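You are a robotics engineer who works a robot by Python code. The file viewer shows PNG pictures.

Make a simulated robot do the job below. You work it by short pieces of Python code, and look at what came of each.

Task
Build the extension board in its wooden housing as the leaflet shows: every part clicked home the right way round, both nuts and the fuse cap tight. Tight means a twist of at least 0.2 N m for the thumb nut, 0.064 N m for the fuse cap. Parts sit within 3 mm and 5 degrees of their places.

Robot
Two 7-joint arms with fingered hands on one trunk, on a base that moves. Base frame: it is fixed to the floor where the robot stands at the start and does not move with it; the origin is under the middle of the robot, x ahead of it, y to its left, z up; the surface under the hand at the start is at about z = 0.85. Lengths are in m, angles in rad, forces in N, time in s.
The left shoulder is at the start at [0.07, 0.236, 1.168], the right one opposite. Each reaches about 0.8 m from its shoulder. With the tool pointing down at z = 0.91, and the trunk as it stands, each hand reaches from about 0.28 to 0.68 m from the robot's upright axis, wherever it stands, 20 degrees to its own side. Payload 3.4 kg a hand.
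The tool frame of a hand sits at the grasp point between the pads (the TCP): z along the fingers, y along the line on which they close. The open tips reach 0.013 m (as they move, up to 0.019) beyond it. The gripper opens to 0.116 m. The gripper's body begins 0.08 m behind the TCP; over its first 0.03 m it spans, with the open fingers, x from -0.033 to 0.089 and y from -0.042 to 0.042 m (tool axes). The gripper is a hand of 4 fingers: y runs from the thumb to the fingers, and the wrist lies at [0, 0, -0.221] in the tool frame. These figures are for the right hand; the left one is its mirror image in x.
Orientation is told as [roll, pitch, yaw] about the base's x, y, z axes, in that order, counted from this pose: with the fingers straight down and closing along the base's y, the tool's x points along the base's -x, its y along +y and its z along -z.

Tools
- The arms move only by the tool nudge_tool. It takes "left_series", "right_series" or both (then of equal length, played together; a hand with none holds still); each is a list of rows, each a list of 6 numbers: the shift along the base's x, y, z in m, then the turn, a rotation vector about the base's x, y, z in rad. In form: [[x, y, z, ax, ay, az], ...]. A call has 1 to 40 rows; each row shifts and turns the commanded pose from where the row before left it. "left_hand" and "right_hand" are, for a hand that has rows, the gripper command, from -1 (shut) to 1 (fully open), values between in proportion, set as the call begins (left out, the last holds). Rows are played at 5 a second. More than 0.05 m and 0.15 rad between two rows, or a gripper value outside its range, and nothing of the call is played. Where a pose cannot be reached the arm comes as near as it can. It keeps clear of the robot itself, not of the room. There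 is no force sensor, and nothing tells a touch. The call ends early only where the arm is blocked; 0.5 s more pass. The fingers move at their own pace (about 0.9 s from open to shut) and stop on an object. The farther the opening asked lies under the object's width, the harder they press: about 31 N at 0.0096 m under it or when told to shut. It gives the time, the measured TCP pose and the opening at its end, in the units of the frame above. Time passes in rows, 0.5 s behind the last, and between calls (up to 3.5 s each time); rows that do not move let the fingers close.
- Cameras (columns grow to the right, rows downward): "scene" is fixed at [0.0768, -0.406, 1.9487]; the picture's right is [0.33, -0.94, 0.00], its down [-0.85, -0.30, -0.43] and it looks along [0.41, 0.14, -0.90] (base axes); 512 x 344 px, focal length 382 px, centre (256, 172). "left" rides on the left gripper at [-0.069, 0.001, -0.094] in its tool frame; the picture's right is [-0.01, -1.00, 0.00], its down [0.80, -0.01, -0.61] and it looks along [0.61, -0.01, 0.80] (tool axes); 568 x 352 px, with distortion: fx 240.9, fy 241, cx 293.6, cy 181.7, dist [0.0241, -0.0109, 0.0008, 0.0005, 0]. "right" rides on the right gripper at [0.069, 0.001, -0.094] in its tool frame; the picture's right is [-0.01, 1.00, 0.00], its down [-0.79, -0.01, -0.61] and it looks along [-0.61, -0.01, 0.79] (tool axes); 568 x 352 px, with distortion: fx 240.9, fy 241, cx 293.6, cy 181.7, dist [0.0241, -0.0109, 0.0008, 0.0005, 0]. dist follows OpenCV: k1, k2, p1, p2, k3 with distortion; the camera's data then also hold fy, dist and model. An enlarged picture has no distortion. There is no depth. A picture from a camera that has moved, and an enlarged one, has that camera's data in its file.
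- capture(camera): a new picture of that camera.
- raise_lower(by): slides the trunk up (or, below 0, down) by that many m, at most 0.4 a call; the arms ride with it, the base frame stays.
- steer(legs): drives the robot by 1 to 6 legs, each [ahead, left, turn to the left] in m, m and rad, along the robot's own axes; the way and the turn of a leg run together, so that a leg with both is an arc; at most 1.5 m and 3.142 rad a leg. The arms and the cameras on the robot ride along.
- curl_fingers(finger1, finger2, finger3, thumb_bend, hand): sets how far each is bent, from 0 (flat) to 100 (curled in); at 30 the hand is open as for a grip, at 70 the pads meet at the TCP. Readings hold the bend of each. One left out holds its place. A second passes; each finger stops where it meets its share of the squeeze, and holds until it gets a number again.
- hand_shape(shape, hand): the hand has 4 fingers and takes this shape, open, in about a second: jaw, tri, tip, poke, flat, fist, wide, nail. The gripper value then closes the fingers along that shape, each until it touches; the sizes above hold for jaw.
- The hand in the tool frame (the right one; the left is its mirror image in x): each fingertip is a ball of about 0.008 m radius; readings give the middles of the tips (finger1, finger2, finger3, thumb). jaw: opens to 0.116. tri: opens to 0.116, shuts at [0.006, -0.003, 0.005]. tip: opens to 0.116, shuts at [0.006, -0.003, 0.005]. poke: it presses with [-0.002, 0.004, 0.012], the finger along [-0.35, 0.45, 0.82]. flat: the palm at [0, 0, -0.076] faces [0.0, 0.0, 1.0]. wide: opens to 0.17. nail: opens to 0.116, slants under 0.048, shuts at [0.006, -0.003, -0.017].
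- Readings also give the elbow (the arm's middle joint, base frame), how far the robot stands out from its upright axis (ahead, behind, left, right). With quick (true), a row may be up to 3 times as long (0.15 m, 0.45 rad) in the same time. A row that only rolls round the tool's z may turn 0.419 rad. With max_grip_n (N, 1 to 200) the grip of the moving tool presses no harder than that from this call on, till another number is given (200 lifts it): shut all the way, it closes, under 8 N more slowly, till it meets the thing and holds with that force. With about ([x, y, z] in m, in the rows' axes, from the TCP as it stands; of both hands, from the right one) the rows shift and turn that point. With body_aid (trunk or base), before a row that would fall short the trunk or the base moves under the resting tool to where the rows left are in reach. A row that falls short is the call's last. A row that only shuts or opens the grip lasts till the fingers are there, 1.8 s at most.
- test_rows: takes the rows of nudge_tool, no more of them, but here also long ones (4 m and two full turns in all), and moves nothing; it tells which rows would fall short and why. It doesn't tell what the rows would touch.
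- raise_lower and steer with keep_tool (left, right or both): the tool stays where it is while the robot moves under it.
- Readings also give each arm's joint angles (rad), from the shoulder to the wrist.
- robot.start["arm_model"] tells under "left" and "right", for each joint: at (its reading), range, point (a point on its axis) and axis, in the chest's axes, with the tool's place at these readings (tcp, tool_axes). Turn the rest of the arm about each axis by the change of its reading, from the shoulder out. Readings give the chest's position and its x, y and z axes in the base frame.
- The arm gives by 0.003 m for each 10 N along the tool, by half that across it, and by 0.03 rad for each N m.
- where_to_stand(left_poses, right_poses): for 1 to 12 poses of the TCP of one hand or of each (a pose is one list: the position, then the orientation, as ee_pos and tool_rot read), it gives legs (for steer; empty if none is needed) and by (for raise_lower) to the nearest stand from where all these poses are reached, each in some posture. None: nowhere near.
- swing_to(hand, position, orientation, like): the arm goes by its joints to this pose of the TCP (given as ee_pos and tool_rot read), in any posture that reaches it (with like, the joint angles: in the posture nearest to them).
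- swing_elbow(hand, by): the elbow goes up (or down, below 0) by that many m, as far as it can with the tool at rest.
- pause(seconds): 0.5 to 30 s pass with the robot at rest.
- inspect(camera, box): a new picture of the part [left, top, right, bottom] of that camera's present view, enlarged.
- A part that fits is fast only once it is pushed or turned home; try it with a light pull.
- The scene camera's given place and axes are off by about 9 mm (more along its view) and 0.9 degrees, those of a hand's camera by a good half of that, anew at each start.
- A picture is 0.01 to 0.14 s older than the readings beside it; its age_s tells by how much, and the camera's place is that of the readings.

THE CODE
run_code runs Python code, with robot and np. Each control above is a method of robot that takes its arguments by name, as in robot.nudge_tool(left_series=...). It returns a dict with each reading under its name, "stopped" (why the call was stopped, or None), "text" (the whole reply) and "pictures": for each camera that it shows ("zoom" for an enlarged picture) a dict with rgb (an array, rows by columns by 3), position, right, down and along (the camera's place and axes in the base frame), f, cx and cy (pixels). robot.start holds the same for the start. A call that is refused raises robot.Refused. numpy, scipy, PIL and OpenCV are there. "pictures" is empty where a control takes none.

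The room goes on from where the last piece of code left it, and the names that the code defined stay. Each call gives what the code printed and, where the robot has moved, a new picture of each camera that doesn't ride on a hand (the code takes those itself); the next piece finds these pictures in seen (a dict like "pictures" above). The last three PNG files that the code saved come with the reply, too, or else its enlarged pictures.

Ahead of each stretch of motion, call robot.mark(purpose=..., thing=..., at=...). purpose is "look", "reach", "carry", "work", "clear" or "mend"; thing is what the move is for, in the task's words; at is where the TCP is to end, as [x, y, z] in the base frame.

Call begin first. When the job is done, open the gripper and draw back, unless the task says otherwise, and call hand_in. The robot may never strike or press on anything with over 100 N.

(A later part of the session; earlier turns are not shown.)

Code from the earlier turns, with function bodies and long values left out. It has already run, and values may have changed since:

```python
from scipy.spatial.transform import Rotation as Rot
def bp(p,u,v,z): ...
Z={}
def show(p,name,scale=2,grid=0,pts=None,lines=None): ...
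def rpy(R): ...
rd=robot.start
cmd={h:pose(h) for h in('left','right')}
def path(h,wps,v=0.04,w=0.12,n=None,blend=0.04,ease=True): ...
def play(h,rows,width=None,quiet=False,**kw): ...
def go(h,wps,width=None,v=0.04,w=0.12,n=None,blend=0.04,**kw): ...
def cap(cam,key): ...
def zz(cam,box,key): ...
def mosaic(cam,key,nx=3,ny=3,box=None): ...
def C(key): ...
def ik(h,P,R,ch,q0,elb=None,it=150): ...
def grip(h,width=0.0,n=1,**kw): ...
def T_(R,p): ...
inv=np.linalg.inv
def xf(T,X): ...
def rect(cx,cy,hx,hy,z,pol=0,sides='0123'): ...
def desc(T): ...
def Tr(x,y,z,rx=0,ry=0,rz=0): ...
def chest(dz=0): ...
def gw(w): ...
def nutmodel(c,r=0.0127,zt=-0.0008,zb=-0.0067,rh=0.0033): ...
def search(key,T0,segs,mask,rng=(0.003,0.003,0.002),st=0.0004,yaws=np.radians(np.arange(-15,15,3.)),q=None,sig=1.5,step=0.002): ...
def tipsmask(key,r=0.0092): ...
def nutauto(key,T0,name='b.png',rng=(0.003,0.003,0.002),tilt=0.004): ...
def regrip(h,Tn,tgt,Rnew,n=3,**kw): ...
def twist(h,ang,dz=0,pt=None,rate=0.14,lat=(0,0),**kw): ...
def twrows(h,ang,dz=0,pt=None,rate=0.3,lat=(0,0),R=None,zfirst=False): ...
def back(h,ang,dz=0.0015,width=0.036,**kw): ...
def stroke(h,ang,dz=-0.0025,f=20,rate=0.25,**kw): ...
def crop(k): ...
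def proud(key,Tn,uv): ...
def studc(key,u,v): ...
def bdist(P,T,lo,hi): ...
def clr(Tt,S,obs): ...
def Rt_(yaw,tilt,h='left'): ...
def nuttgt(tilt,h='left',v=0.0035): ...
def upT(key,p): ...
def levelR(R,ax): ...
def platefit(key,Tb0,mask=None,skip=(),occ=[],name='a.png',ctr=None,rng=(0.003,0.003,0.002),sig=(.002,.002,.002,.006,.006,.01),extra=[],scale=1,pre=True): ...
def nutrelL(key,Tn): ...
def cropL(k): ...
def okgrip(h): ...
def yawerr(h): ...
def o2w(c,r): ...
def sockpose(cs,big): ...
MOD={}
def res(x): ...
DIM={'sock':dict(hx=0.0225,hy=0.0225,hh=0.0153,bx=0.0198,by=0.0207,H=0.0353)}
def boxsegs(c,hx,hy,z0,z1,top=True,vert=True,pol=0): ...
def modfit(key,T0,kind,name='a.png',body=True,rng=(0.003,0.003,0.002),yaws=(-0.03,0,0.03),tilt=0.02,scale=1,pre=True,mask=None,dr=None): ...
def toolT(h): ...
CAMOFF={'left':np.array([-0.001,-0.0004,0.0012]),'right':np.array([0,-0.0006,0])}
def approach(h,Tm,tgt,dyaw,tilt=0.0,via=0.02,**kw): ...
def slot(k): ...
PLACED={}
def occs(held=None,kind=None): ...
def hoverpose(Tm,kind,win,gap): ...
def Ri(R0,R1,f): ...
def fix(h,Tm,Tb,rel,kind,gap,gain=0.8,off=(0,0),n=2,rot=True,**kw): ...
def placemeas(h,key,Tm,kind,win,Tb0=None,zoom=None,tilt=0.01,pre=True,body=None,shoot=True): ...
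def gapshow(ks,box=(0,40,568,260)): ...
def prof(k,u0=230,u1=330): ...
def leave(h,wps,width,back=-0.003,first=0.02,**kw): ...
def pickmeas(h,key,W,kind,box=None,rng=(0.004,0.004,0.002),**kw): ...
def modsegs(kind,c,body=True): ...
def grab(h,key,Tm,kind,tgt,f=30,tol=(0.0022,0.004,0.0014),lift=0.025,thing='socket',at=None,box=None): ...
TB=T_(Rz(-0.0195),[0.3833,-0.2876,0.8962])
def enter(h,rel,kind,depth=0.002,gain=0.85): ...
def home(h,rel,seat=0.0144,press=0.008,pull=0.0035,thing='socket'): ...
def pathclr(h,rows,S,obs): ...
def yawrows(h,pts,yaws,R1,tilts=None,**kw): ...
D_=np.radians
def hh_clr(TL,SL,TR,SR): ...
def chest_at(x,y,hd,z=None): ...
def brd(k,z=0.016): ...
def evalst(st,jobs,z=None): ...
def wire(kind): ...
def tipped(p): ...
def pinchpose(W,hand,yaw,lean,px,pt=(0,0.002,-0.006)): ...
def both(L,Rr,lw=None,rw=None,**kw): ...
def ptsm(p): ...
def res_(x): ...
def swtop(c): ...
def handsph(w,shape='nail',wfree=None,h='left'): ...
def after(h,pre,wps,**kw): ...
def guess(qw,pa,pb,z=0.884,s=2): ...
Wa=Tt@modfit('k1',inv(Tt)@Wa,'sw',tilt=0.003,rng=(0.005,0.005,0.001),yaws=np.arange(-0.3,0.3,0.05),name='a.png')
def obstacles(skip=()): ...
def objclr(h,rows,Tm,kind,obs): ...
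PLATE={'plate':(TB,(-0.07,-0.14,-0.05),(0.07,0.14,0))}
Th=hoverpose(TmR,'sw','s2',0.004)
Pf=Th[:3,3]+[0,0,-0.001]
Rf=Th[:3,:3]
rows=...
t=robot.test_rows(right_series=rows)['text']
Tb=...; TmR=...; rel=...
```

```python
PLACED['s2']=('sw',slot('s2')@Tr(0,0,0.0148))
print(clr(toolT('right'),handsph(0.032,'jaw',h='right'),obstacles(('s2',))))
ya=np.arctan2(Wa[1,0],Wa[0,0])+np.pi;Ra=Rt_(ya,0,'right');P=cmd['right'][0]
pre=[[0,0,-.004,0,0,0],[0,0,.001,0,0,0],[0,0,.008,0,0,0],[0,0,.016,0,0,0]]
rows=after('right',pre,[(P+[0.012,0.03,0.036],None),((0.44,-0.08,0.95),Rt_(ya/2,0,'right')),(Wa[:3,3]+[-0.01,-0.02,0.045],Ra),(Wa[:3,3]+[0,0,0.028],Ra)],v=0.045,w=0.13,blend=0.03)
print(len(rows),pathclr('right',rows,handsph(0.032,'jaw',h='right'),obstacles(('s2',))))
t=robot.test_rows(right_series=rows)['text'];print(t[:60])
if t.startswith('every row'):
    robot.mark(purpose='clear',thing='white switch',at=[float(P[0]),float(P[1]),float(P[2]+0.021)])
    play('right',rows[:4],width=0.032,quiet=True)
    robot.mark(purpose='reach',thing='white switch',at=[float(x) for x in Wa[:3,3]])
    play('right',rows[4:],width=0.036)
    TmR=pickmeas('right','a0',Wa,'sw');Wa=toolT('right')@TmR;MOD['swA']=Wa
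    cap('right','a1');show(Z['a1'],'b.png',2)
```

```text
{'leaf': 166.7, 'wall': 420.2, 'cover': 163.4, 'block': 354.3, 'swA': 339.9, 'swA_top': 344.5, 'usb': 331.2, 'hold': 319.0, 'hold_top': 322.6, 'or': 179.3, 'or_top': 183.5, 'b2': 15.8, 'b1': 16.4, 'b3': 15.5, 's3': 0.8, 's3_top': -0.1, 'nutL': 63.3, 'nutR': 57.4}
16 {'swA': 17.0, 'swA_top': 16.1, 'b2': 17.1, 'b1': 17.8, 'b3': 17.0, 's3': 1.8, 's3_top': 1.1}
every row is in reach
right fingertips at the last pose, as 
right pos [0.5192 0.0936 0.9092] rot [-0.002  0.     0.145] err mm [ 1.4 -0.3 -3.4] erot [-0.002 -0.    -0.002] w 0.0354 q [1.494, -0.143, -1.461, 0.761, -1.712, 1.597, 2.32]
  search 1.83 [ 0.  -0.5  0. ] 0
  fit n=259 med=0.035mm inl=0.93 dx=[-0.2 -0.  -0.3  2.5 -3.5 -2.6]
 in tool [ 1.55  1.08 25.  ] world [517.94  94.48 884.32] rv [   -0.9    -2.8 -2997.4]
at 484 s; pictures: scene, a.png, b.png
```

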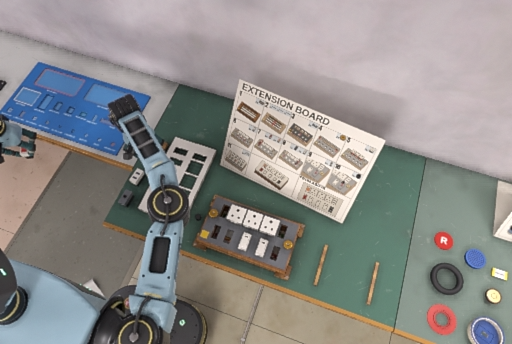

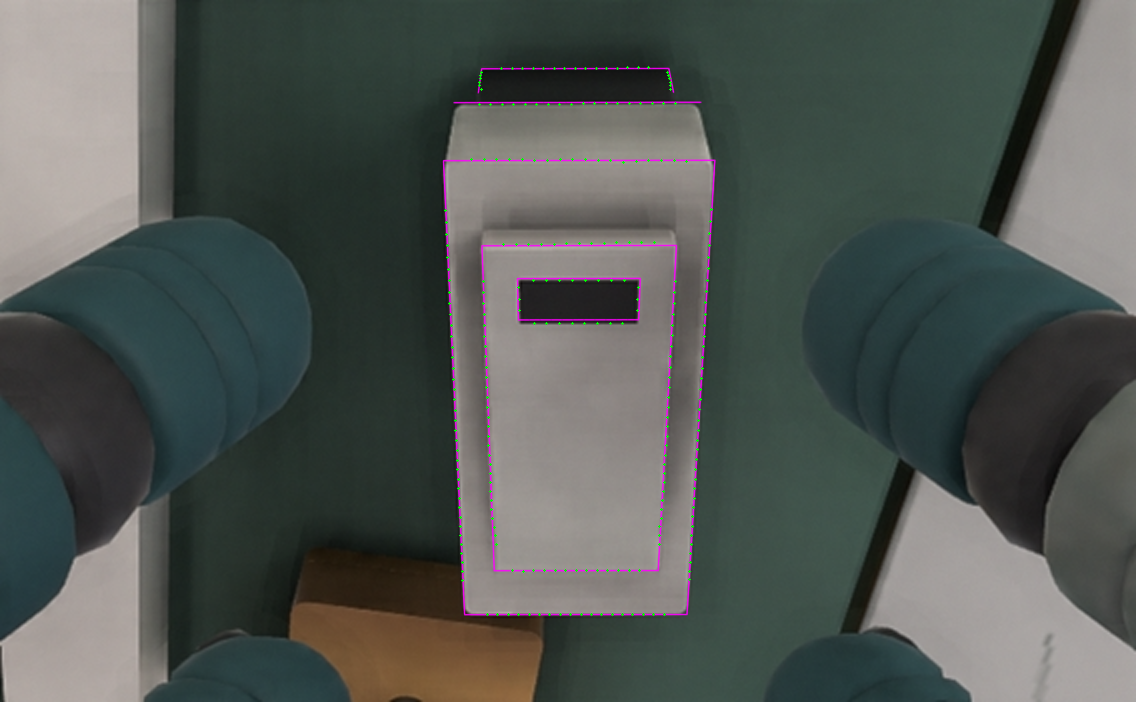

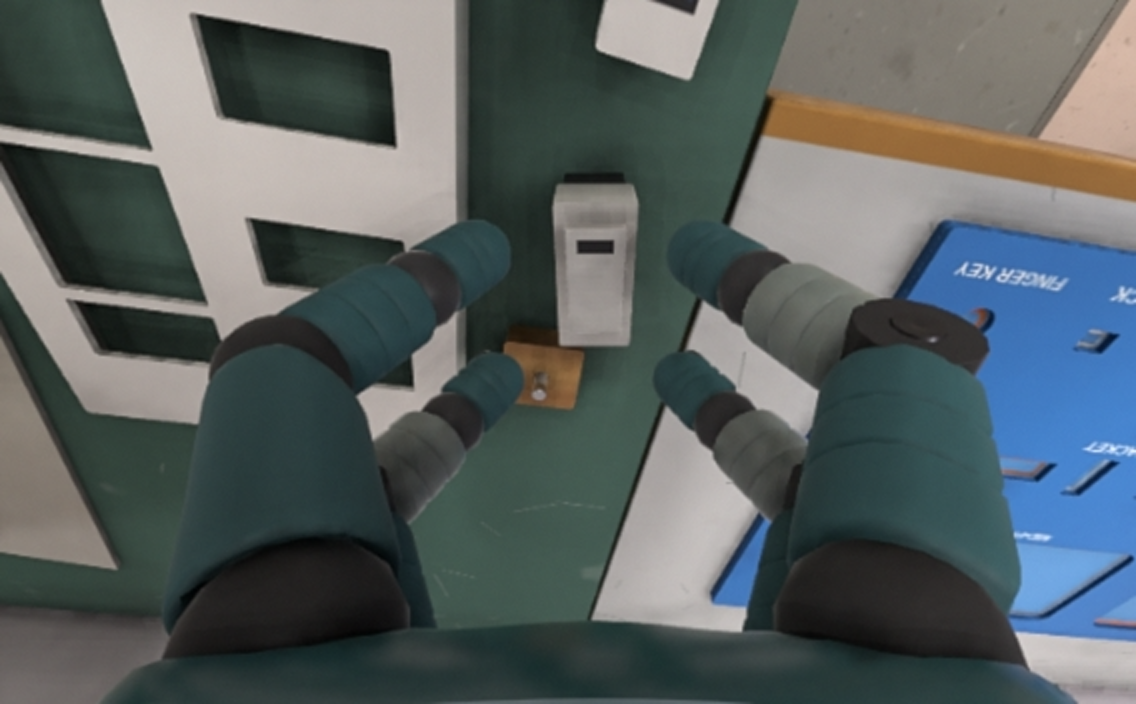

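```python
zz('right',[230,155,320,211],'fz0');mosaic('right','cv0',2,2,[0,0,260,230]);TT={'fz0':toolT('right')};TT['cv0']=TT['fz0']
TmR=approach('right',TmR,[0,0,0.0],np.pi,via=0,n=4)
Th=hoverpose(inv(T_(Rt_(np.pi,0,'right'),[0,0,0])),'sw','s1',0.004)
T2=grab('right','a2',TmR,'sw',[0,0,0],f=30,tol=(0.0022,0.002,0.0014),lift=0.03,thing='white switch',at=Th[:3,3])
if T2 is not None: TmR=T2;MOD.pop('swA')
show(Z['fz0'],'b.png',2);show(Z['cv0'],'c.png',1)
```

```text
move [ -1.8   1.4 -25. ]
right pos [0.5162 0.0946 0.8871] rot [-0.002 -0.001  0.145] err mm [ 0.2 -0.7 -0.5] erot [-0.002 -0.001  0.001] w 0.0354 q [1.454, -0.131, -1.482, 0.791, -1.73, 1.56, 2.339]
  search 1.82 [0. 0. 0.] 0
  fit n=262 med=0.052mm inl=0.86 dx=[ 0.1 -0.1  0.4  1.7 -1.8 -1. ]
 off [-2.1  0.6  2.2]
right pos [0.5179 0.0947 0.8861] rot [-0.002 -0.001  0.145] err mm [ 0.3 -1.3  0.3] erot [-0.002 -0.001  0.001] w 0.0354 q [1.452, -0.143, -1.484, 0.764, -1.73, 1.555, 2.328]
[[0.0192, 0.0176, 0.0045], [-0.019, 0.0157, 0.0044], [-0.0188, -0.0159, 0.0041], [0.0189, -0.0147, 0.0052]]
right pos [0.5181 0.0924 0.9152] rot [-0.002 -0.001  0.145] err mm [ 0.5 -3.6 -0.6] erot [-0.002 -0.001  0.001] w 0.0172 q [1.503, -0.129, -1.459, 0.792, -1.707, 1.606, 2.339]
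  search 1.78 [-0.5 -1.   0.5] 0
  fit n=177 med=0.048mm inl=0.82 dx=[ -0.    0.3   0.6  24.9  -6.9 -49.7]
 in hand [-0.69  0.28 -0.49] rv [-3115.4   -82.2    15.7] [[0.0192, 0.0176, 0.0045], [-0.019, 0.0157, 0.0044], [-0.0188, -0.0159, 0.0041], [0.0189, -0.0147, 0.0052]]
at 491 s; pictures: scene, a.png, b.png, c.png
```

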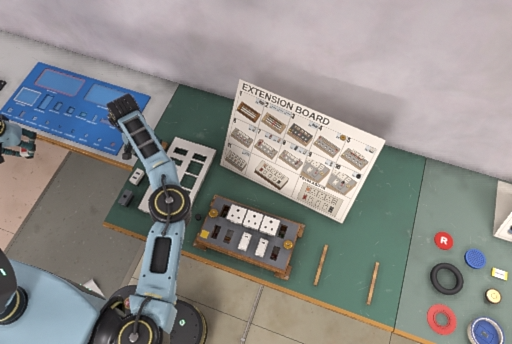

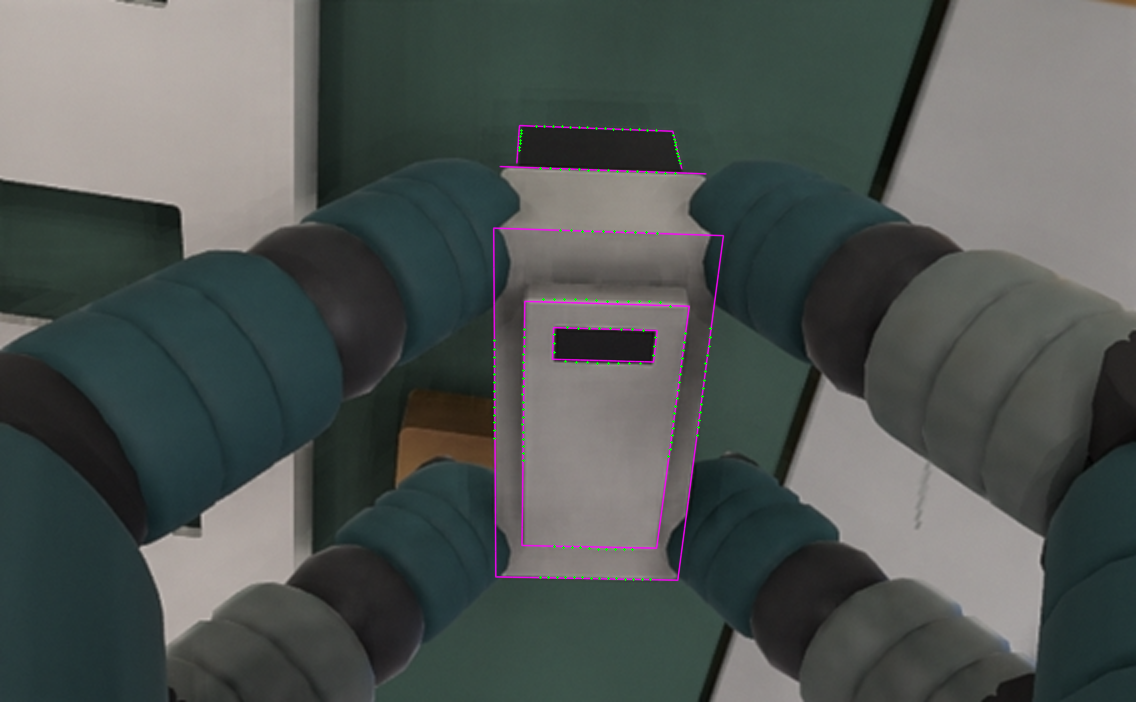

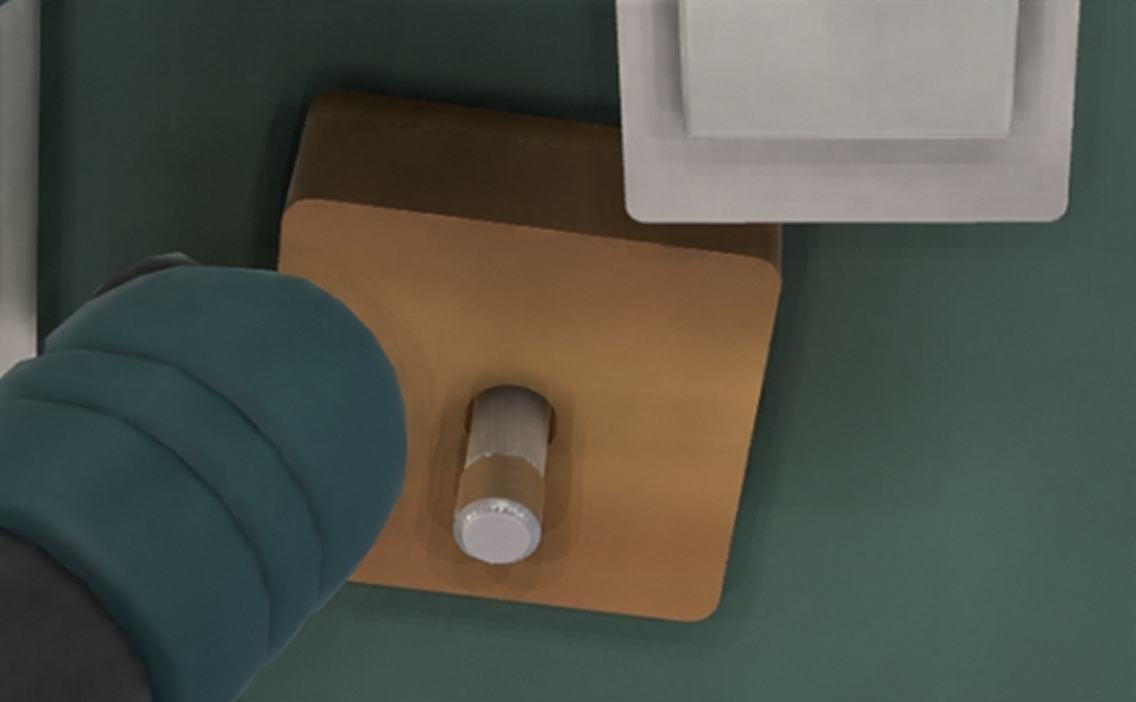

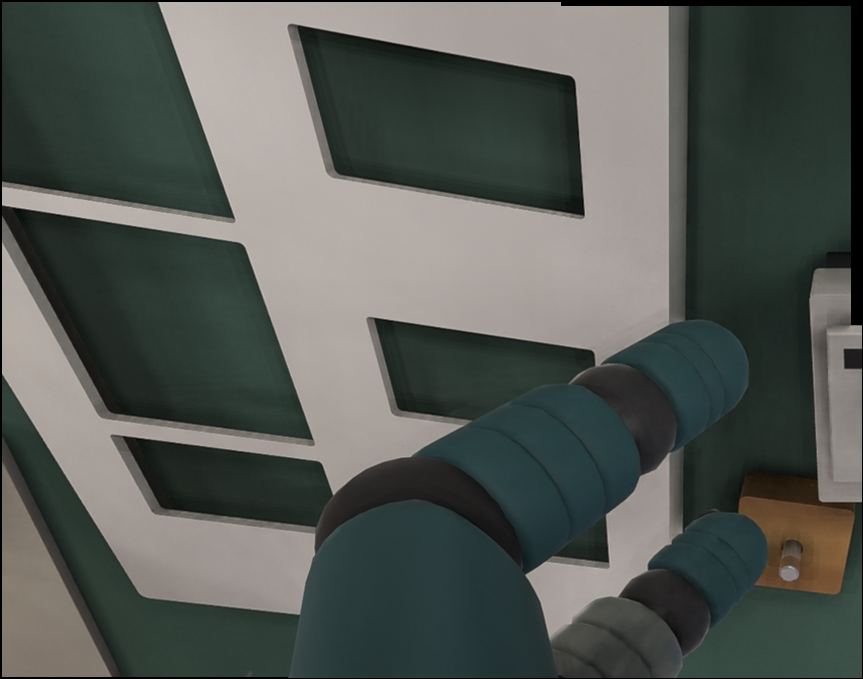

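```python
TB=Tr(0.3826,-0.2892,0.8970,0,0,-0.0225);PLATE={'plate':(TB,(-0.07,-0.14,-0.05),(0.07,0.14,0))}
Th=hoverpose(TmR,'sw','s1',0.004);Pf=Th[:3,3]+[-0.0012,0.0015,0];Rf=Th[:3,:3];print(rpy(Rf))
rows=path('right',[((0.50,0.06,0.945),Rt_(D_(25),0,'right')),((0.41,-0.10,0.958),Rt_(D_(100),0,'right')),(Pf+[0.004,0.02,0.02],Rt_(D_(172),0,'right')),(Pf,Rf)],v=0.04,w=0.145,blend=0.025)
print(len(rows),pathclr('right',rows,handsph(0.017,'jaw',h='right'),obstacles()),objclr('right',rows,TmR,'sw',{**obstacles(),**PLATE}))
t=robot.test_rows(right_series=rows)['text'];print(t[:60])
if t.startswith('every row'):
    play('right',rows)
    TmR,Tb,rel=placemeas('right','q1',TmR,'sw','s1')
```

```text
[ 0.0248 -0.0108 -3.1114]
23 {'b1': 21.2, 's2': 22.2, 's2_top': 22.3} {'plate': 4.0}
every row is in reach
right fingertips at the last pose, as 
right pos [ 0.3523 -0.2363  0.9339] rot [ 0.026 -0.013 -3.117] err mm [ 2.   0.4 -1.7] erot [-0.001  0.002 -0.006] w 0.0171 q [1.381, 1.292, -1.325, 2.194, -1.585, 1.679, -0.702]
  search 1.86 [ 0.   0.  -0.5] 0
  fit n=175 med=0.057mm inl=0.79 dx=[-0.2  0.1  0.3  1.6 -5.4  1.4]
  search 1.81 [-0.4  0.8 -0.4] 0
  fit n=70 med=0.038mm inl=0.87 dx=[-0.3 -0.   0.3  0.9  0.4  0.3]
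 bottom [ 0.79 -0.37  3.37] top [ 0.72 -0.39 38.47] rv [ 0.6 -2.   4.2] | board [ 381.5  -288.66  896.81] rv [  0.9   0.4 -30.2] | in hand [-0.89  0.17 -0.28]
at 496 s; pictures: scene, a.png
```

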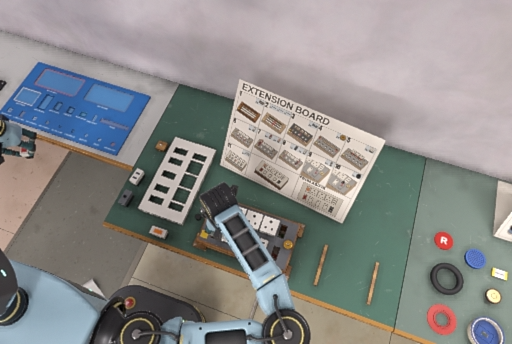

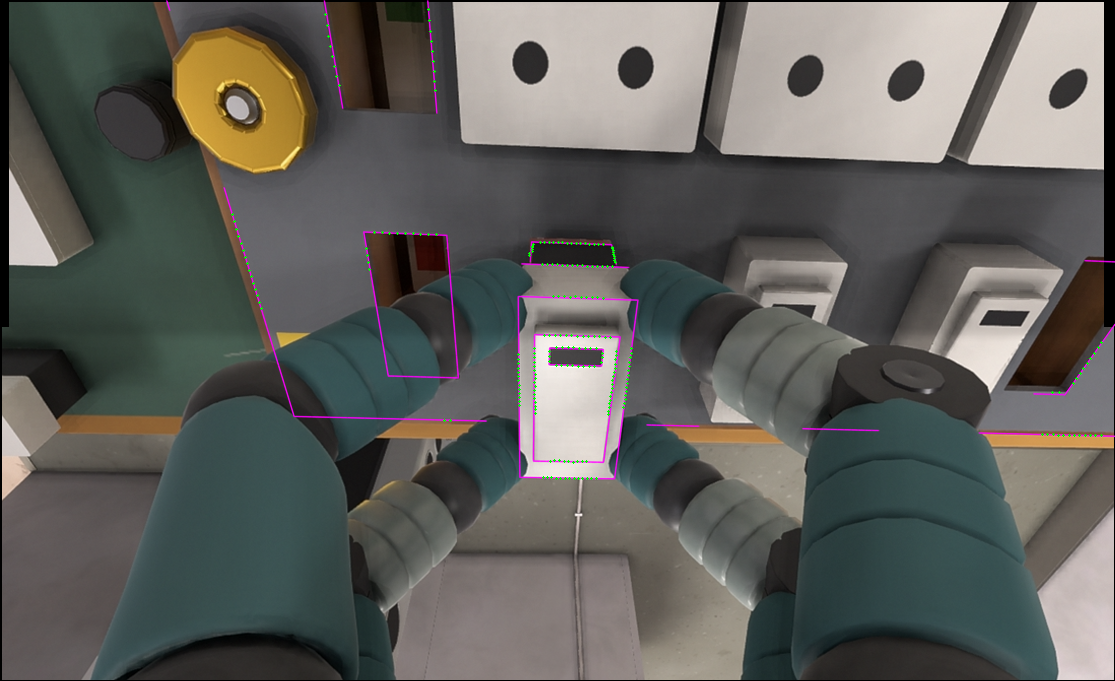

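```python
enter('right',rel,'sw',depth=0.003,gain=0.75)
TmR,Tb,rel=placemeas('right','q1c',TmR,'sw','s1',body=False)
if rel[2,3]<0.0335:
    home('right',rel,seat=0.0148,thing='white switch')
    TmR,Tb,rel=placemeas('right','q1d',TmR,'sw','s1',body=False)
```

```text
right pos [ 0.3512 -0.2367  0.9284] rot [ 0.025 -0.013 -3.115] err mm [ 1.5 -0.3 -0.8] erot [-0.     0.002  0.001] w 0.0171 q [1.365, 1.299, -1.333, 2.199, -1.6, 1.66, -0.703]
  search 1.84 [ 0.   0.  -0.5] 0
  fit n=144 med=0.080mm inl=0.77 dx=[ 0.   0.   0.5 -0.1 -0.7  0.3]
  search 1.81 [-2.  -0.8 -0.4] 0
  fit n=70 med=0.032mm inl=0.97 dx=[-0.   0.  -0.   2.8 -2.6 -2.8]
 bottom [-0.35 -0.1  -3.68] top [-0.39 -0.04 31.42] rv [-1.6 -1.2  0.5] | board [ 380.4  -290.03  896.5 ] rv [  2.8  -2.6 -25.3] | in hand [-0.88  0.16 -0.25]
right pos [ 0.3513 -0.2364  0.9116] rot [ 0.023 -0.002 -3.117] err mm [ 1.6 -0.   7. ] erot [ 0.002 -0.009 -0.001] w 0.0175 q [1.326, 1.297, -1.353, 2.194, -1.646, 1.613, -0.709]
right pos [ 0.3513 -0.2387  0.9117] rot [ 0.023 -0.014 -3.116] err mm [ 1.6 -2.3 -4.4] erot [ 0.002  0.003 -0.   ] w 0.0174 q [1.33, 1.297, -1.347, 2.197, -1.637, 1.627, -0.707]
 give [-0.8  7.  -4.4] rose 0.1
  search 1.86 [-0.5 -0.5 -1. ] 0
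  fit n=148 med=0.087mm inl=0.78 dx=[ 0.2  0.3  0.8  0.1 -1.1  4.6]
  search 1.7 [ 0.8 -2.4  1.6] 0
  fit n=36 med=0.024mm inl=0.97 dx=[-0.5  0.2 -0.5 -0.8  0.5 -1.5]
 bottom [ -0.94   0.76 -21.32] top [-1.11  0.67 13.78] rv [ 2.5 -4.7 -3. ] | board [ 383.2  -291.19  898.11] rv [ -0.8   0.5 -16. ] | in hand [-1.18  0.39 -0.07]
at 501 s; pictures: scene, a.png
```

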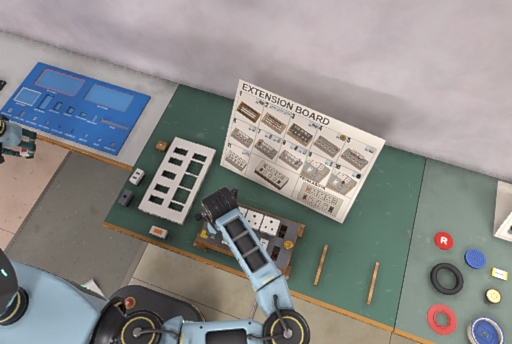

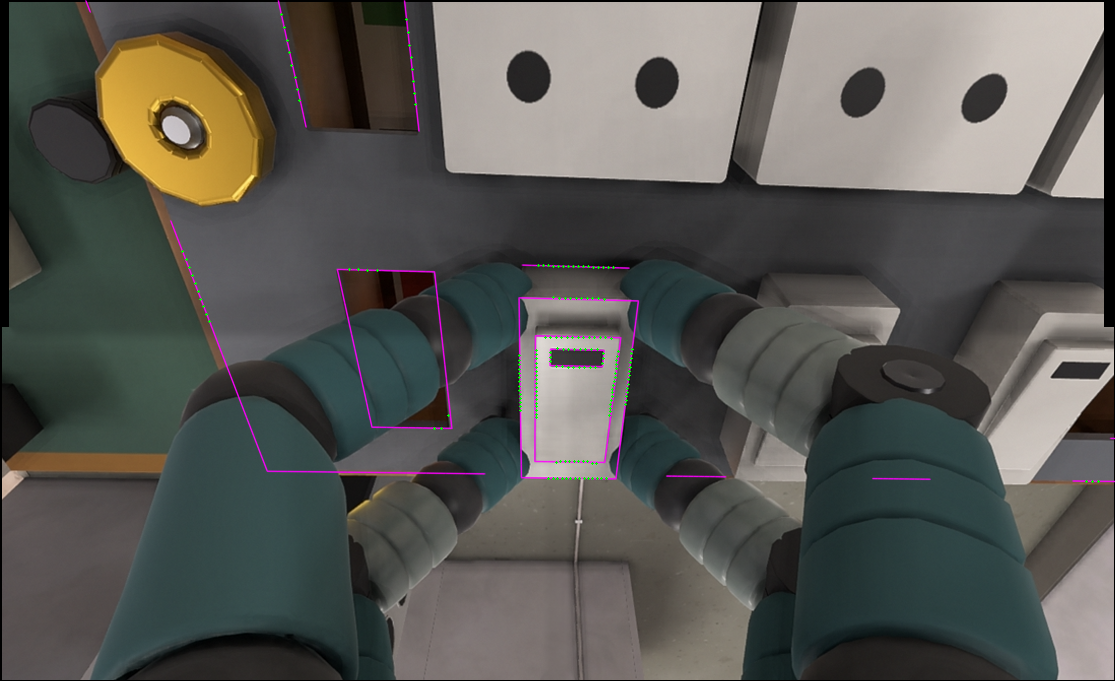

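```python
PLACED['s1']=('sw',slot('s1')@Tr(0,0,0.0148))
zz('scene',[290,170,355,218],'lf');show(Z['lf'],'a.png',2)
zz('scene',[138,218,180,246],'or');show(Z['or'],'b.png',2)
zz('scene',[108,160,168,210],'us');show(Z['us'],'c.png',2)
```

```text
at 501 s; pictures: a.png, b.png, c.png
```

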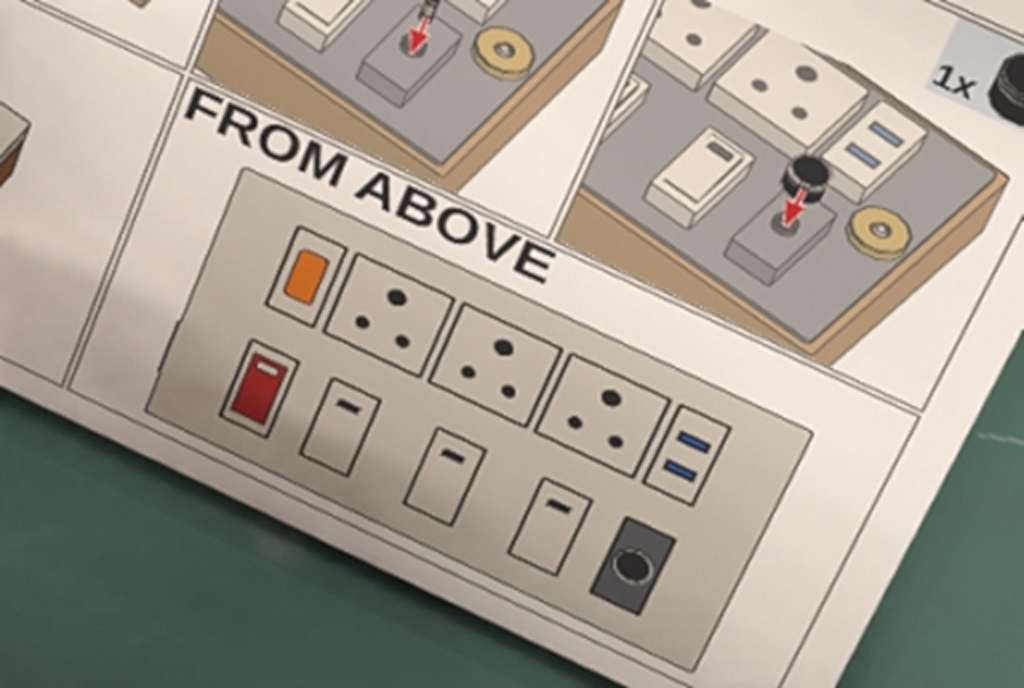

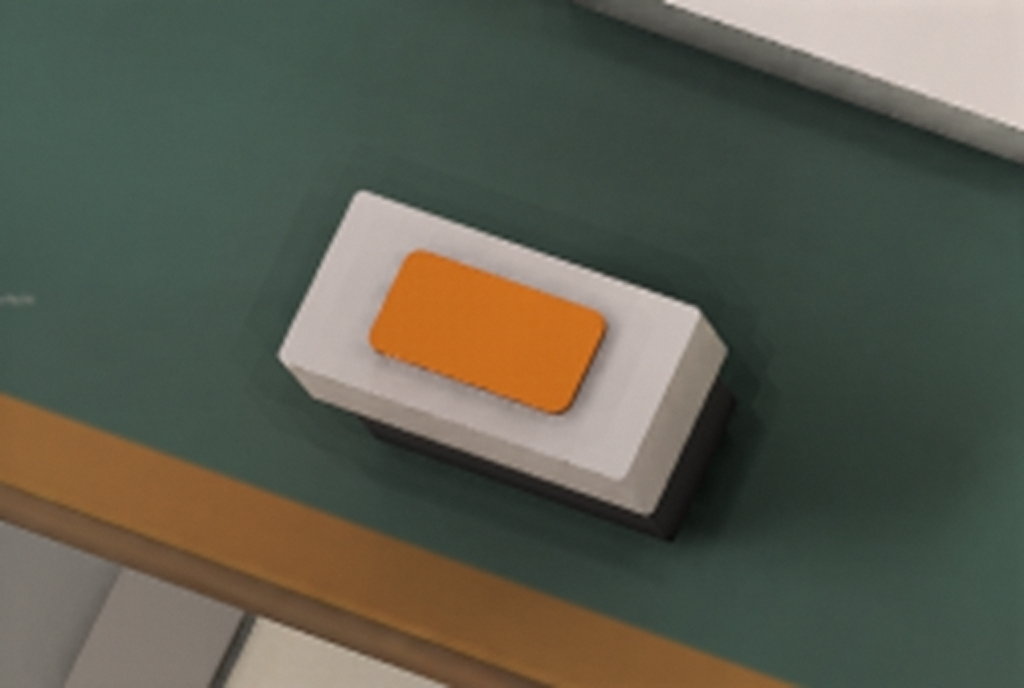

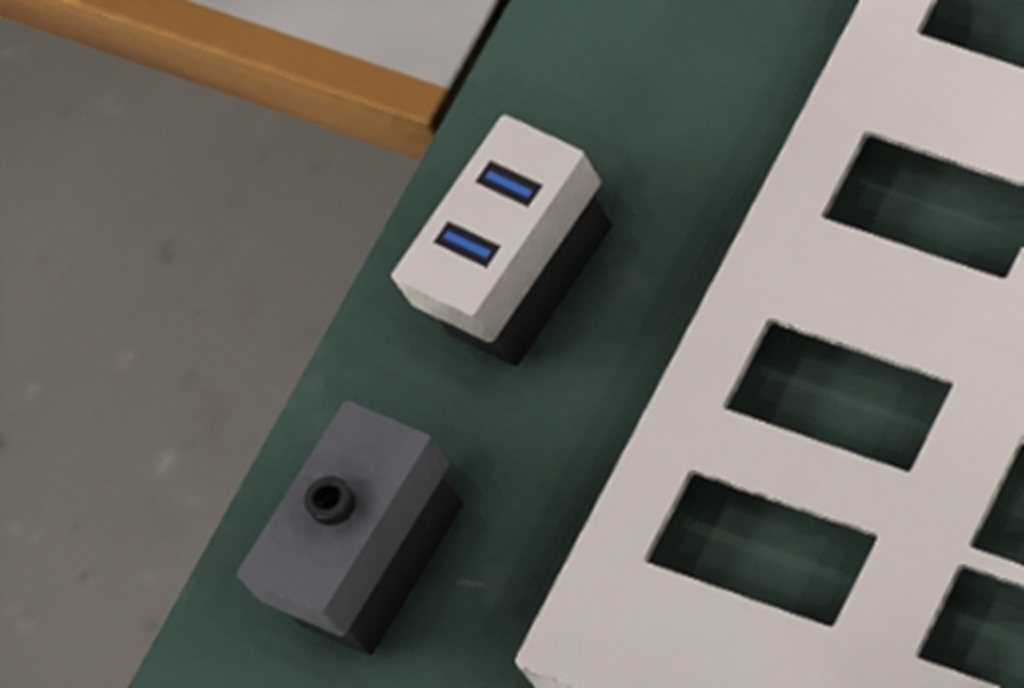

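```python
def quad(key,pts,z=0.884):
    q=C(key);P=np.array([bp(q,(u+.5)/2-.5,(v+.5)/2-.5,z) for u,v in pts]);c=P.mean(0);d=(P[1]-P[0]+P[2]-P[3])/2;print('  size',np.linalg.norm(d),np.linalg.norm(P[3]-P[0]));return Tr(c[0],c[1],z,0,0,np.arctan2(d[1],d[0]))
MOD['or']=quad('or',[(360,188),(700,305),(624,481),(276,356)]);print(desc(MOD['or']))
u_=quad('us',[(390,276),(505,113),(584,151),(473,316)]);print(desc(u_),desc(MOD['usb']))
h_=quad('us',[(237,575),(346,400),(429,435),(324,615)]);print(desc(h_),desc(MOD['hold']))
MOD['hold']=h_@np.eye(4);MOD['hold'][:3,3]+=MOD['usb'][:3,3]-u_[:3,3]
def rr(hx,hy,z,cx=0,pol=0): return rect(cx,0,hx,hy,z,pol)
DIM['lamp']={**DIM['sw'],'over':0.0015,'top':lambda c:rr(0.013,0.007,0.0012),'occ':[]}
DIM['usb']={**DIM['sw'],'over':0.0,'top':lambda c:rr(0.003,0.007,0.0002,0.0085)+rr(0.003,0.007,0.0002,-0.0085),'occ':[]}
LE=D_(-18)
def endpose(W,hand,yaw,lean=LE,d=0.0033):
    R=Rt_(yaw,lean,hand);px=-0.019 if hand=='right' else 0.019
    return T_(R,xf(W,np.array([0,0,-d]))-R@(np.array([px,0,0.0050])+CAMOFF[hand]))
yo=np.arctan2(MOD['or'][1,0],MOD['or'][0,0])-np.pi/2;print(np.degrees(yo))
To=endpose(MOD['or'],'right',yo);print(clr(To,handsph(0.06,'jaw',h='right'),obstacles(('or',))))
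Wp=TB@slot('b0')@Tr(0,0,0.0148);Tq=endpose(Wp,'right',-np.pi/2-0.0225)
print({k:v for k,v in clr(Tq,handsph(0.035,'jaw',0.041,h='right'),{**obstacles(),**PLATE}).items() if v<20})
P=cmd['right'][0];pre=[[0,0,-.004,0,0,0],[0,0,.001,0,0,0],[0,0,.008,0,0,0],[0,0,.016,0,0,0]]
Ph=To[:3,3]+[0,0,0.028]
rows=after('right',pre,[(P+[-0.005,0.03,0.036],None),(Ph+[0.004,-0.03,0.018],To[:3,:3]),(Ph,To[:3,:3])],v=0.04,w=0.12,blend=0.025)
print(len(rows),pathclr('right',rows,handsph(0.032,'jaw',h='right'),obstacles(('s1',))))
print(robot.test_rows(right_series=rows+[[0,0,-0.028,0,0,0]])['text'][:300])
print(ik('right',To[:3,3],To[:3,:3],chest(),rd['right_joint angles'])[:2])
```

```text
size 0.04473724902371029 0.021905081881495547
[302.16 -39.71 884.  ] rv [   -0.     -0.  -1579.8]
  size 0.045116267678704976 0.02207890717131417
[442.93  99.84 884.  ] rv [   0.    0. -127.] [442.33  99.59 884.  ] rv [   0.     0.  -118.4]
  size 0.04502728535721579 0.02224410551020574
[368.58  99.99 884.  ] rv [  0.    0.  -63.7] [365.4  98.  884. ] rv [   0.    0. -227.]
-180.51774725223223
{'leaf': 228.6, 'wall': 455.9, 'cover': 21.1, 'block': 219.5, 'usb': 114.4, 'hold': 80.2, 'hold_top': 82.7, 'b2': 175.2, 'b1': 130.7, 'b3': 221.9, 's3': 221.7, 's3_top': 224.6, 's2': 172.0, 's2_top': 174.8, 's1': 122.5, 's1_top': 125.3, 'nutL': 84.9, 'nutR': 290.8}
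{'b1': 8.5, 's1': 16.5, 's1_top': 19.0, 'nutL': 3.2, 'plate': -0.5}
12 {'or': 12.7, 'or_top': 10.5, 'b2': 15.9, 'b1': 15.9, 's2': 3.8, 's2_top': 3.0, 'nutL': 20.4}
every row is in reach
right fingertips at the last pose, as now bent (base frame): [[0.339, -0.058, 0.892], [0.302, -0.057, 0.88], [0.302, -0.026, 0.881], [0.338, -0.027, 0.892]]
(array([ 1.3376,  0.6899, -1.5439,  2.3993, -2.0945,  1.6597,  0.1175]), np.float64(1.8087792852762438e-06))
at 501 s; pictures: scene
```

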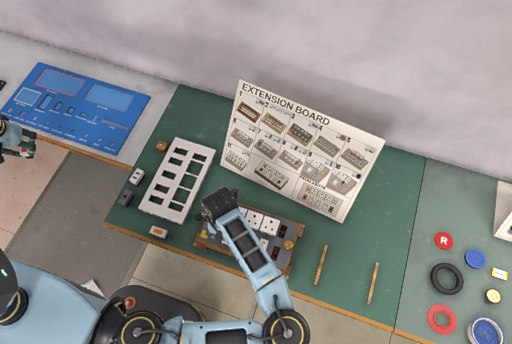

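```python
robot.mark(purpose='clear',thing='white switch',at=[float(P[0]),float(P[1]),float(P[2]+0.021)])
play('right',rows[:4],width=0.031,quiet=True)
robot.mark(purpose='reach',thing='orange lamp',at=[float(x) for x in To[:3,3]])
play('right',rows[4:],width=0.058)
TmR=pickmeas('right','o0',MOD['or'],'lamp');MOD['or']=toolT('right')@TmR
```

```text
right pos [ 0.3197 -0.0409  0.9169] rot [0.    0.314 3.132] err mm [ 1.  -0.4 -2.4] erot [ 0.     0.    -0.001] w 0.0574 q [1.419, 0.682, -1.497, 2.416, -1.979, 1.689, 0.133]
  search 1.74 [ 0. -1. -2.] 0
  fit n=262 med=0.030mm inl=0.85 dx=[-0.1  0.7  1.9  1.2  0.4  1.2]
 in tool [-27.19  -2.36  26.62] world [301.82 -39.63 883.88] rv [    1.3    -0.7 -1578.7]
at 505 s; pictures: scene, a.png
```

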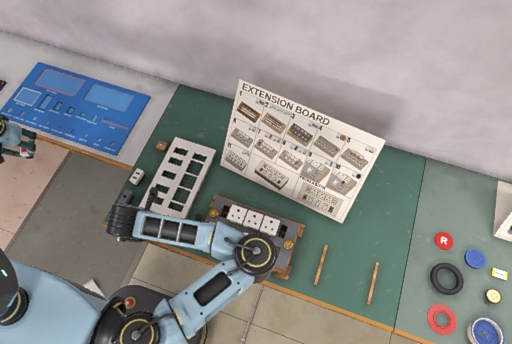

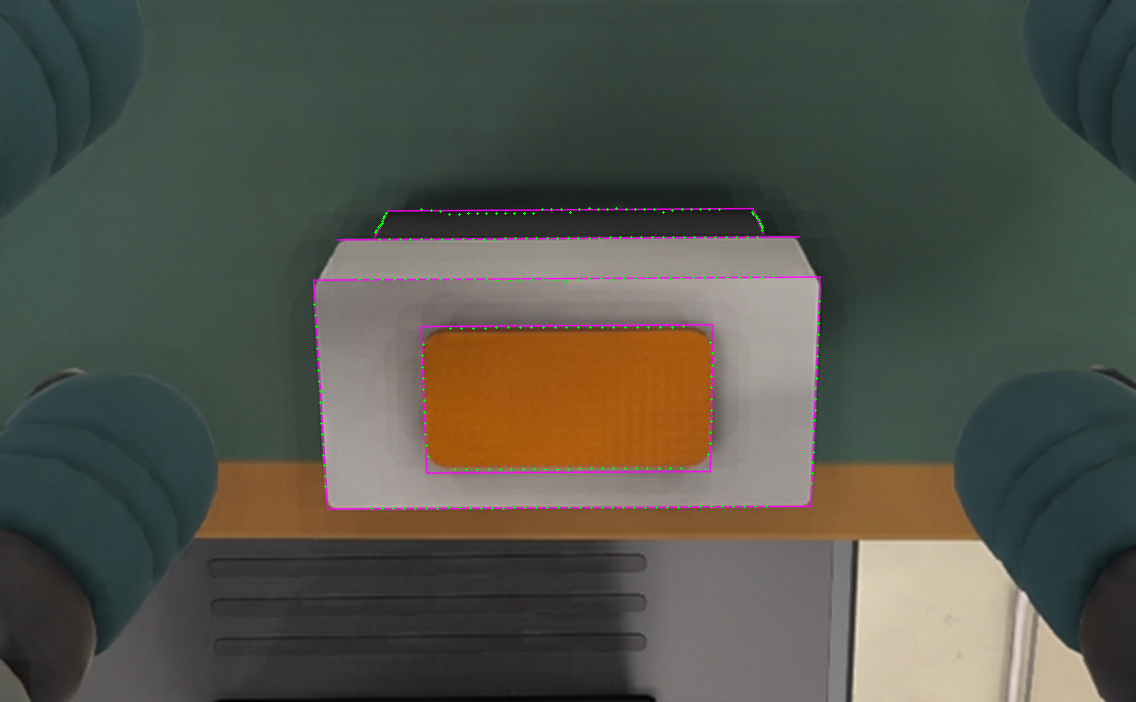

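```python
DIM['lamp']['top']=lambda c:rr(0.0129,0.00675,0.0012)
def endapproach(h,key,Tm,kind,yaw,n=4,box=None,gain=1.0,**kw):
    Tt=toolT(h);W=Tt@Tm;a=np.arctan2(W[1,0],W[0,0])+np.pi/2;a+=np.pi*np.round((yaw-a)/np.pi)
    T=endpose(W,h,a);P=cmd[h][0]+(T[:3,3]-Tt[:3,3])*gain;print('  move',np.round((P-cmd[h][0])*1000,1));go(h,[(P,T[:3,:3])],n=n,**kw)
    return endmeas(h,key,W,kind,box)
def endmeas(h,key,W,kind,box=None,**kw):
    Tm=pickmeas(h,key,W,kind,box=box or [175,125,415,274],**kw);Tt=toolT(h);W=Tt@Tm;px=-0.019 if h=='right' else 0.019
    b=xf(Tt,np.array([px,0,0.005])+CAMOFF[h]);print('  pinch in module',np.round(xf(inv(W),b)*1000,1),rd[h+'_fingertips']);return Tm
TmR=endapproach('right','o1',TmR,'lamp',np.pi)
```

```text
move [ -1.1   1.8 -26.4]
right pos [ 0.3184 -0.0387  0.8925] rot [0.    0.314 3.132] err mm [ 0.8 -0.  -0.4] erot [ 0.     0.    -0.002] w 0.0574 q [1.375, 0.677, -1.559, 2.403, -2.07, 1.656, 0.141]
  search 1.69 [0.5 0.  1. ] 0
  fit n=257 med=0.044mm inl=0.88 dx=[-0.  -0.  -0.5 -0.3  0.4  1.1]
 in tool [-18.45  -0.4    2.88] world [301.77 -40.12 884.34] rv [    1.3    -0.1 -1577.6]
  pinch in module [-0.2  0.1 -2.2] [[0.0185, 0.0367, 0.0057], [-0.019, 0.0373, 0.0049], [-0.0187, -0.0367, 0.0052], [0.0183, -0.0366, 0.0044]]
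at 506 s; pictures: scene, a.png
```

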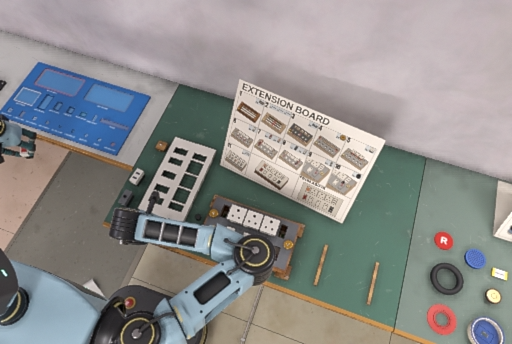

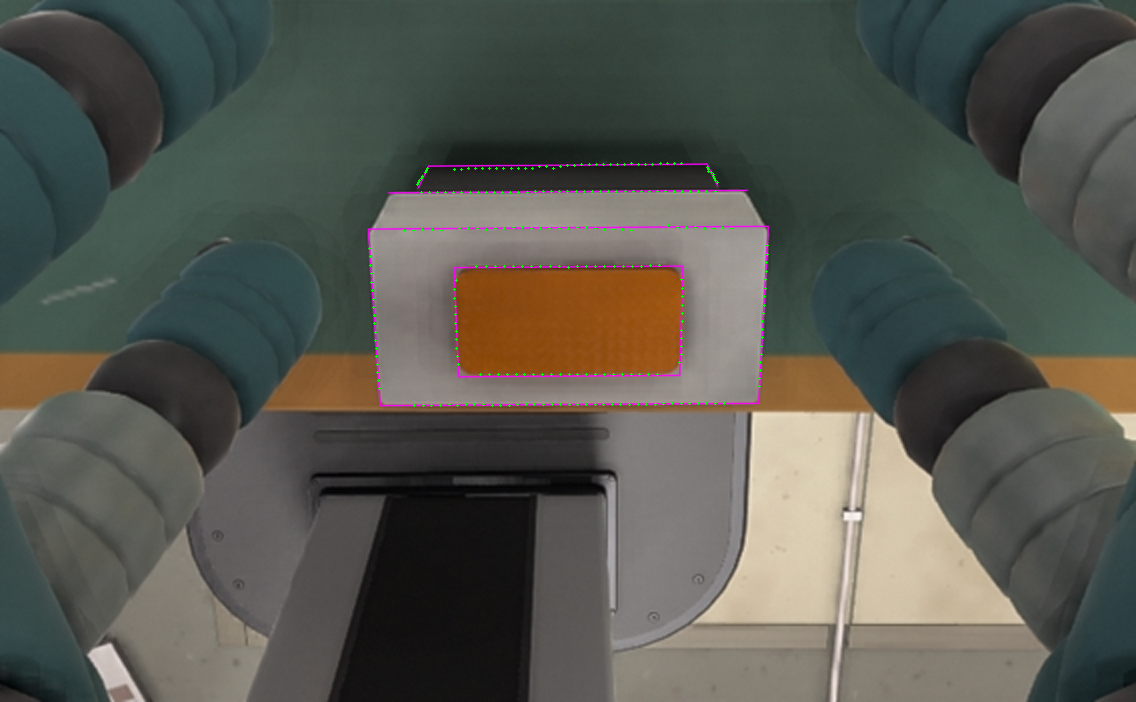

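```python
play('right',[[0,0,-0.0012,0,0,0]],width=0.052,quiet=True)
grip('right',0.034,max_grip_n=30);print(rd['right_fingertips'])
robot.mark(purpose='carry',thing='orange lamp',at=[float(x) for x in Tq[:3,3]])
play('right',[[0,0,0.03*k,0,0,0] for k in(0.16,0.36,0.48)])
TmR=endmeas('right','o2',toolT('right')@Tr(0,0,-0.001)@TmR,'lamp',tilt=0.03);MOD.pop('or')
```

```text
right pos [ 0.3198 -0.0387  0.8922] rot [0.    0.314 3.132] err mm [ 2.2 -0.   0.5] erot [ 0.     0.    -0.002] w 0.0342 q [1.374, 0.677, -1.562, 2.402, -2.072, 1.655, 0.141]
[[0.0192, 0.0249, 0.0046], [-0.019, 0.0286, 0.0043], [-0.0187, -0.0295, 0.0061], [0.0171, -0.0245, 0.0047]]
right pos [ 0.3207 -0.039   0.9209] rot [0.    0.314 3.132] err mm [ 3.1 -0.3 -0.8] erot [ 0.     0.    -0.002] w 0.0349 q [1.419, 0.677, -1.489, 2.417, -1.972, 1.698, 0.138]
  search 1.79 [-0.5  0.5  0.5] 0
  fit n=227 med=0.043mm inl=0.88 dx=[ 0.2 -0.2 -0.4  2.9 14.  -4.8]
 in tool [-18.09  -0.75   1.88] world [301.8  -40.56 913.22] rv [   15.2     9.7 -1583.4]
  pinch in module [ 0.2  0.1 -3.2] [[0.0192, 0.0251, 0.0049], [-0.0188, 0.028, 0.0065], [-0.0192, -0.0278, 0.005], [0.0171, -0.0245, 0.0047]]
at 510 s; pictures: scene, a.png
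```

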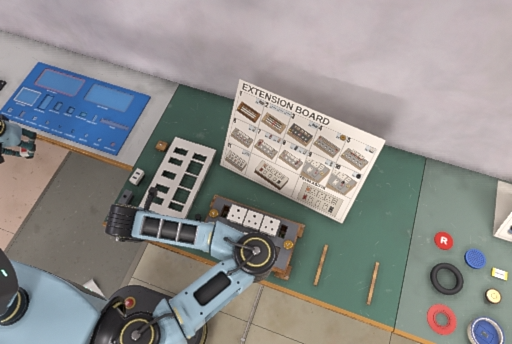

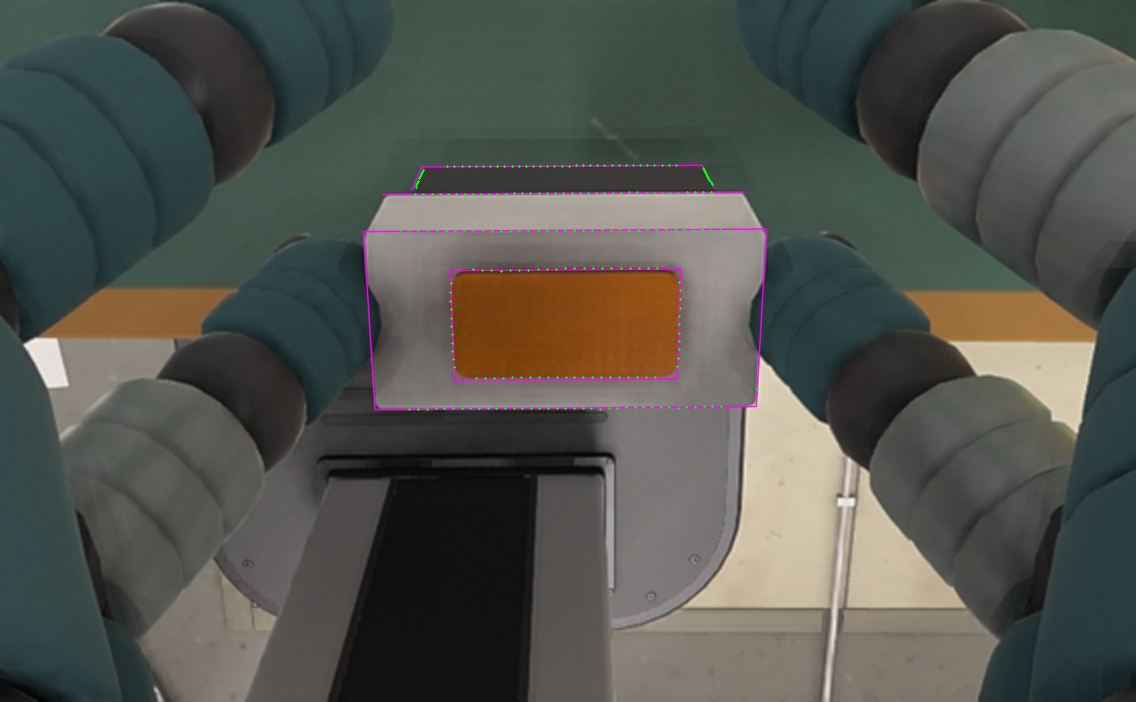

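```python
Th=hoverpose(TmR,'lamp','b0',0.0045);Pf=Th[:3,3]+[-0.001,0.001,0];Rf=Th[:3,:3];print(Pf,rpy(Rf))
rows=path('right',[((0.335,-0.06,0.95),Rt_(D_(195),LE,'right')),((0.39,-0.14,0.968),Rt_(D_(245),LE,'right')),(Pf+[0,0.004,0.02],Rf),(Pf,Rf)],v=0.03,w=0.145,blend=0.02)
print(len(rows),pathclr('right',rows,handsph(0.035,'jaw',h='right'),obstacles()),objclr('right',rows,TmR,'lamp',{**obstacles(),**PLATE}))
t=robot.test_rows(right_series=rows)['text'];print(t[:60])
if t.startswith('every row'):
    play('right',rows)
    TmR,Tb,rel=placemeas('right','ob',TmR,'lamp','b0')
```

```text
[ 0.4176 -0.1833  0.9439] [ 0.0164  0.3106 -1.5853]
14 {'b1': 19.0, 'nutL': 19.5} {'b1': 8.1, 'nutL': 3.4, 'plate': 4.5}
every row is in reach
right fingertips at the last pose, as 
right pos [ 0.4178 -0.1844  0.9427] rot [ 0.017  0.31  -1.591] err mm [ 0.2 -1.1 -1.2] erot [-0.001 -0.001 -0.006] w 0.0348 q [1.389, 1.173, -1.316, 1.93, -1.395, 1.447, -2.377]
  search 1.83 [0.  0.  0.5] 0
  fit n=225 med=0.044mm inl=0.99 dx=[ 0.  -0.2 -0.5 -1.5 -5.4  2.7]
  search 1.74 [-0.8 -2.4  0.4] 0
  fit n=46 med=0.019mm inl=1.00 dx=[ 0.1  0.2 -0.  -0.5 -0.7 -1.7]
 bottom [0.78 1.09 3.34] top [ 0.62  1.14 38.44] rv [-1.5 -4.5  0.5] | board [ 381.74 -291.34  897.4 ] rv [ -0.5  -0.7 -24.2] | in hand [-18.27  -0.7    1.87]
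at 514 s; pictures: scene, a.png
```

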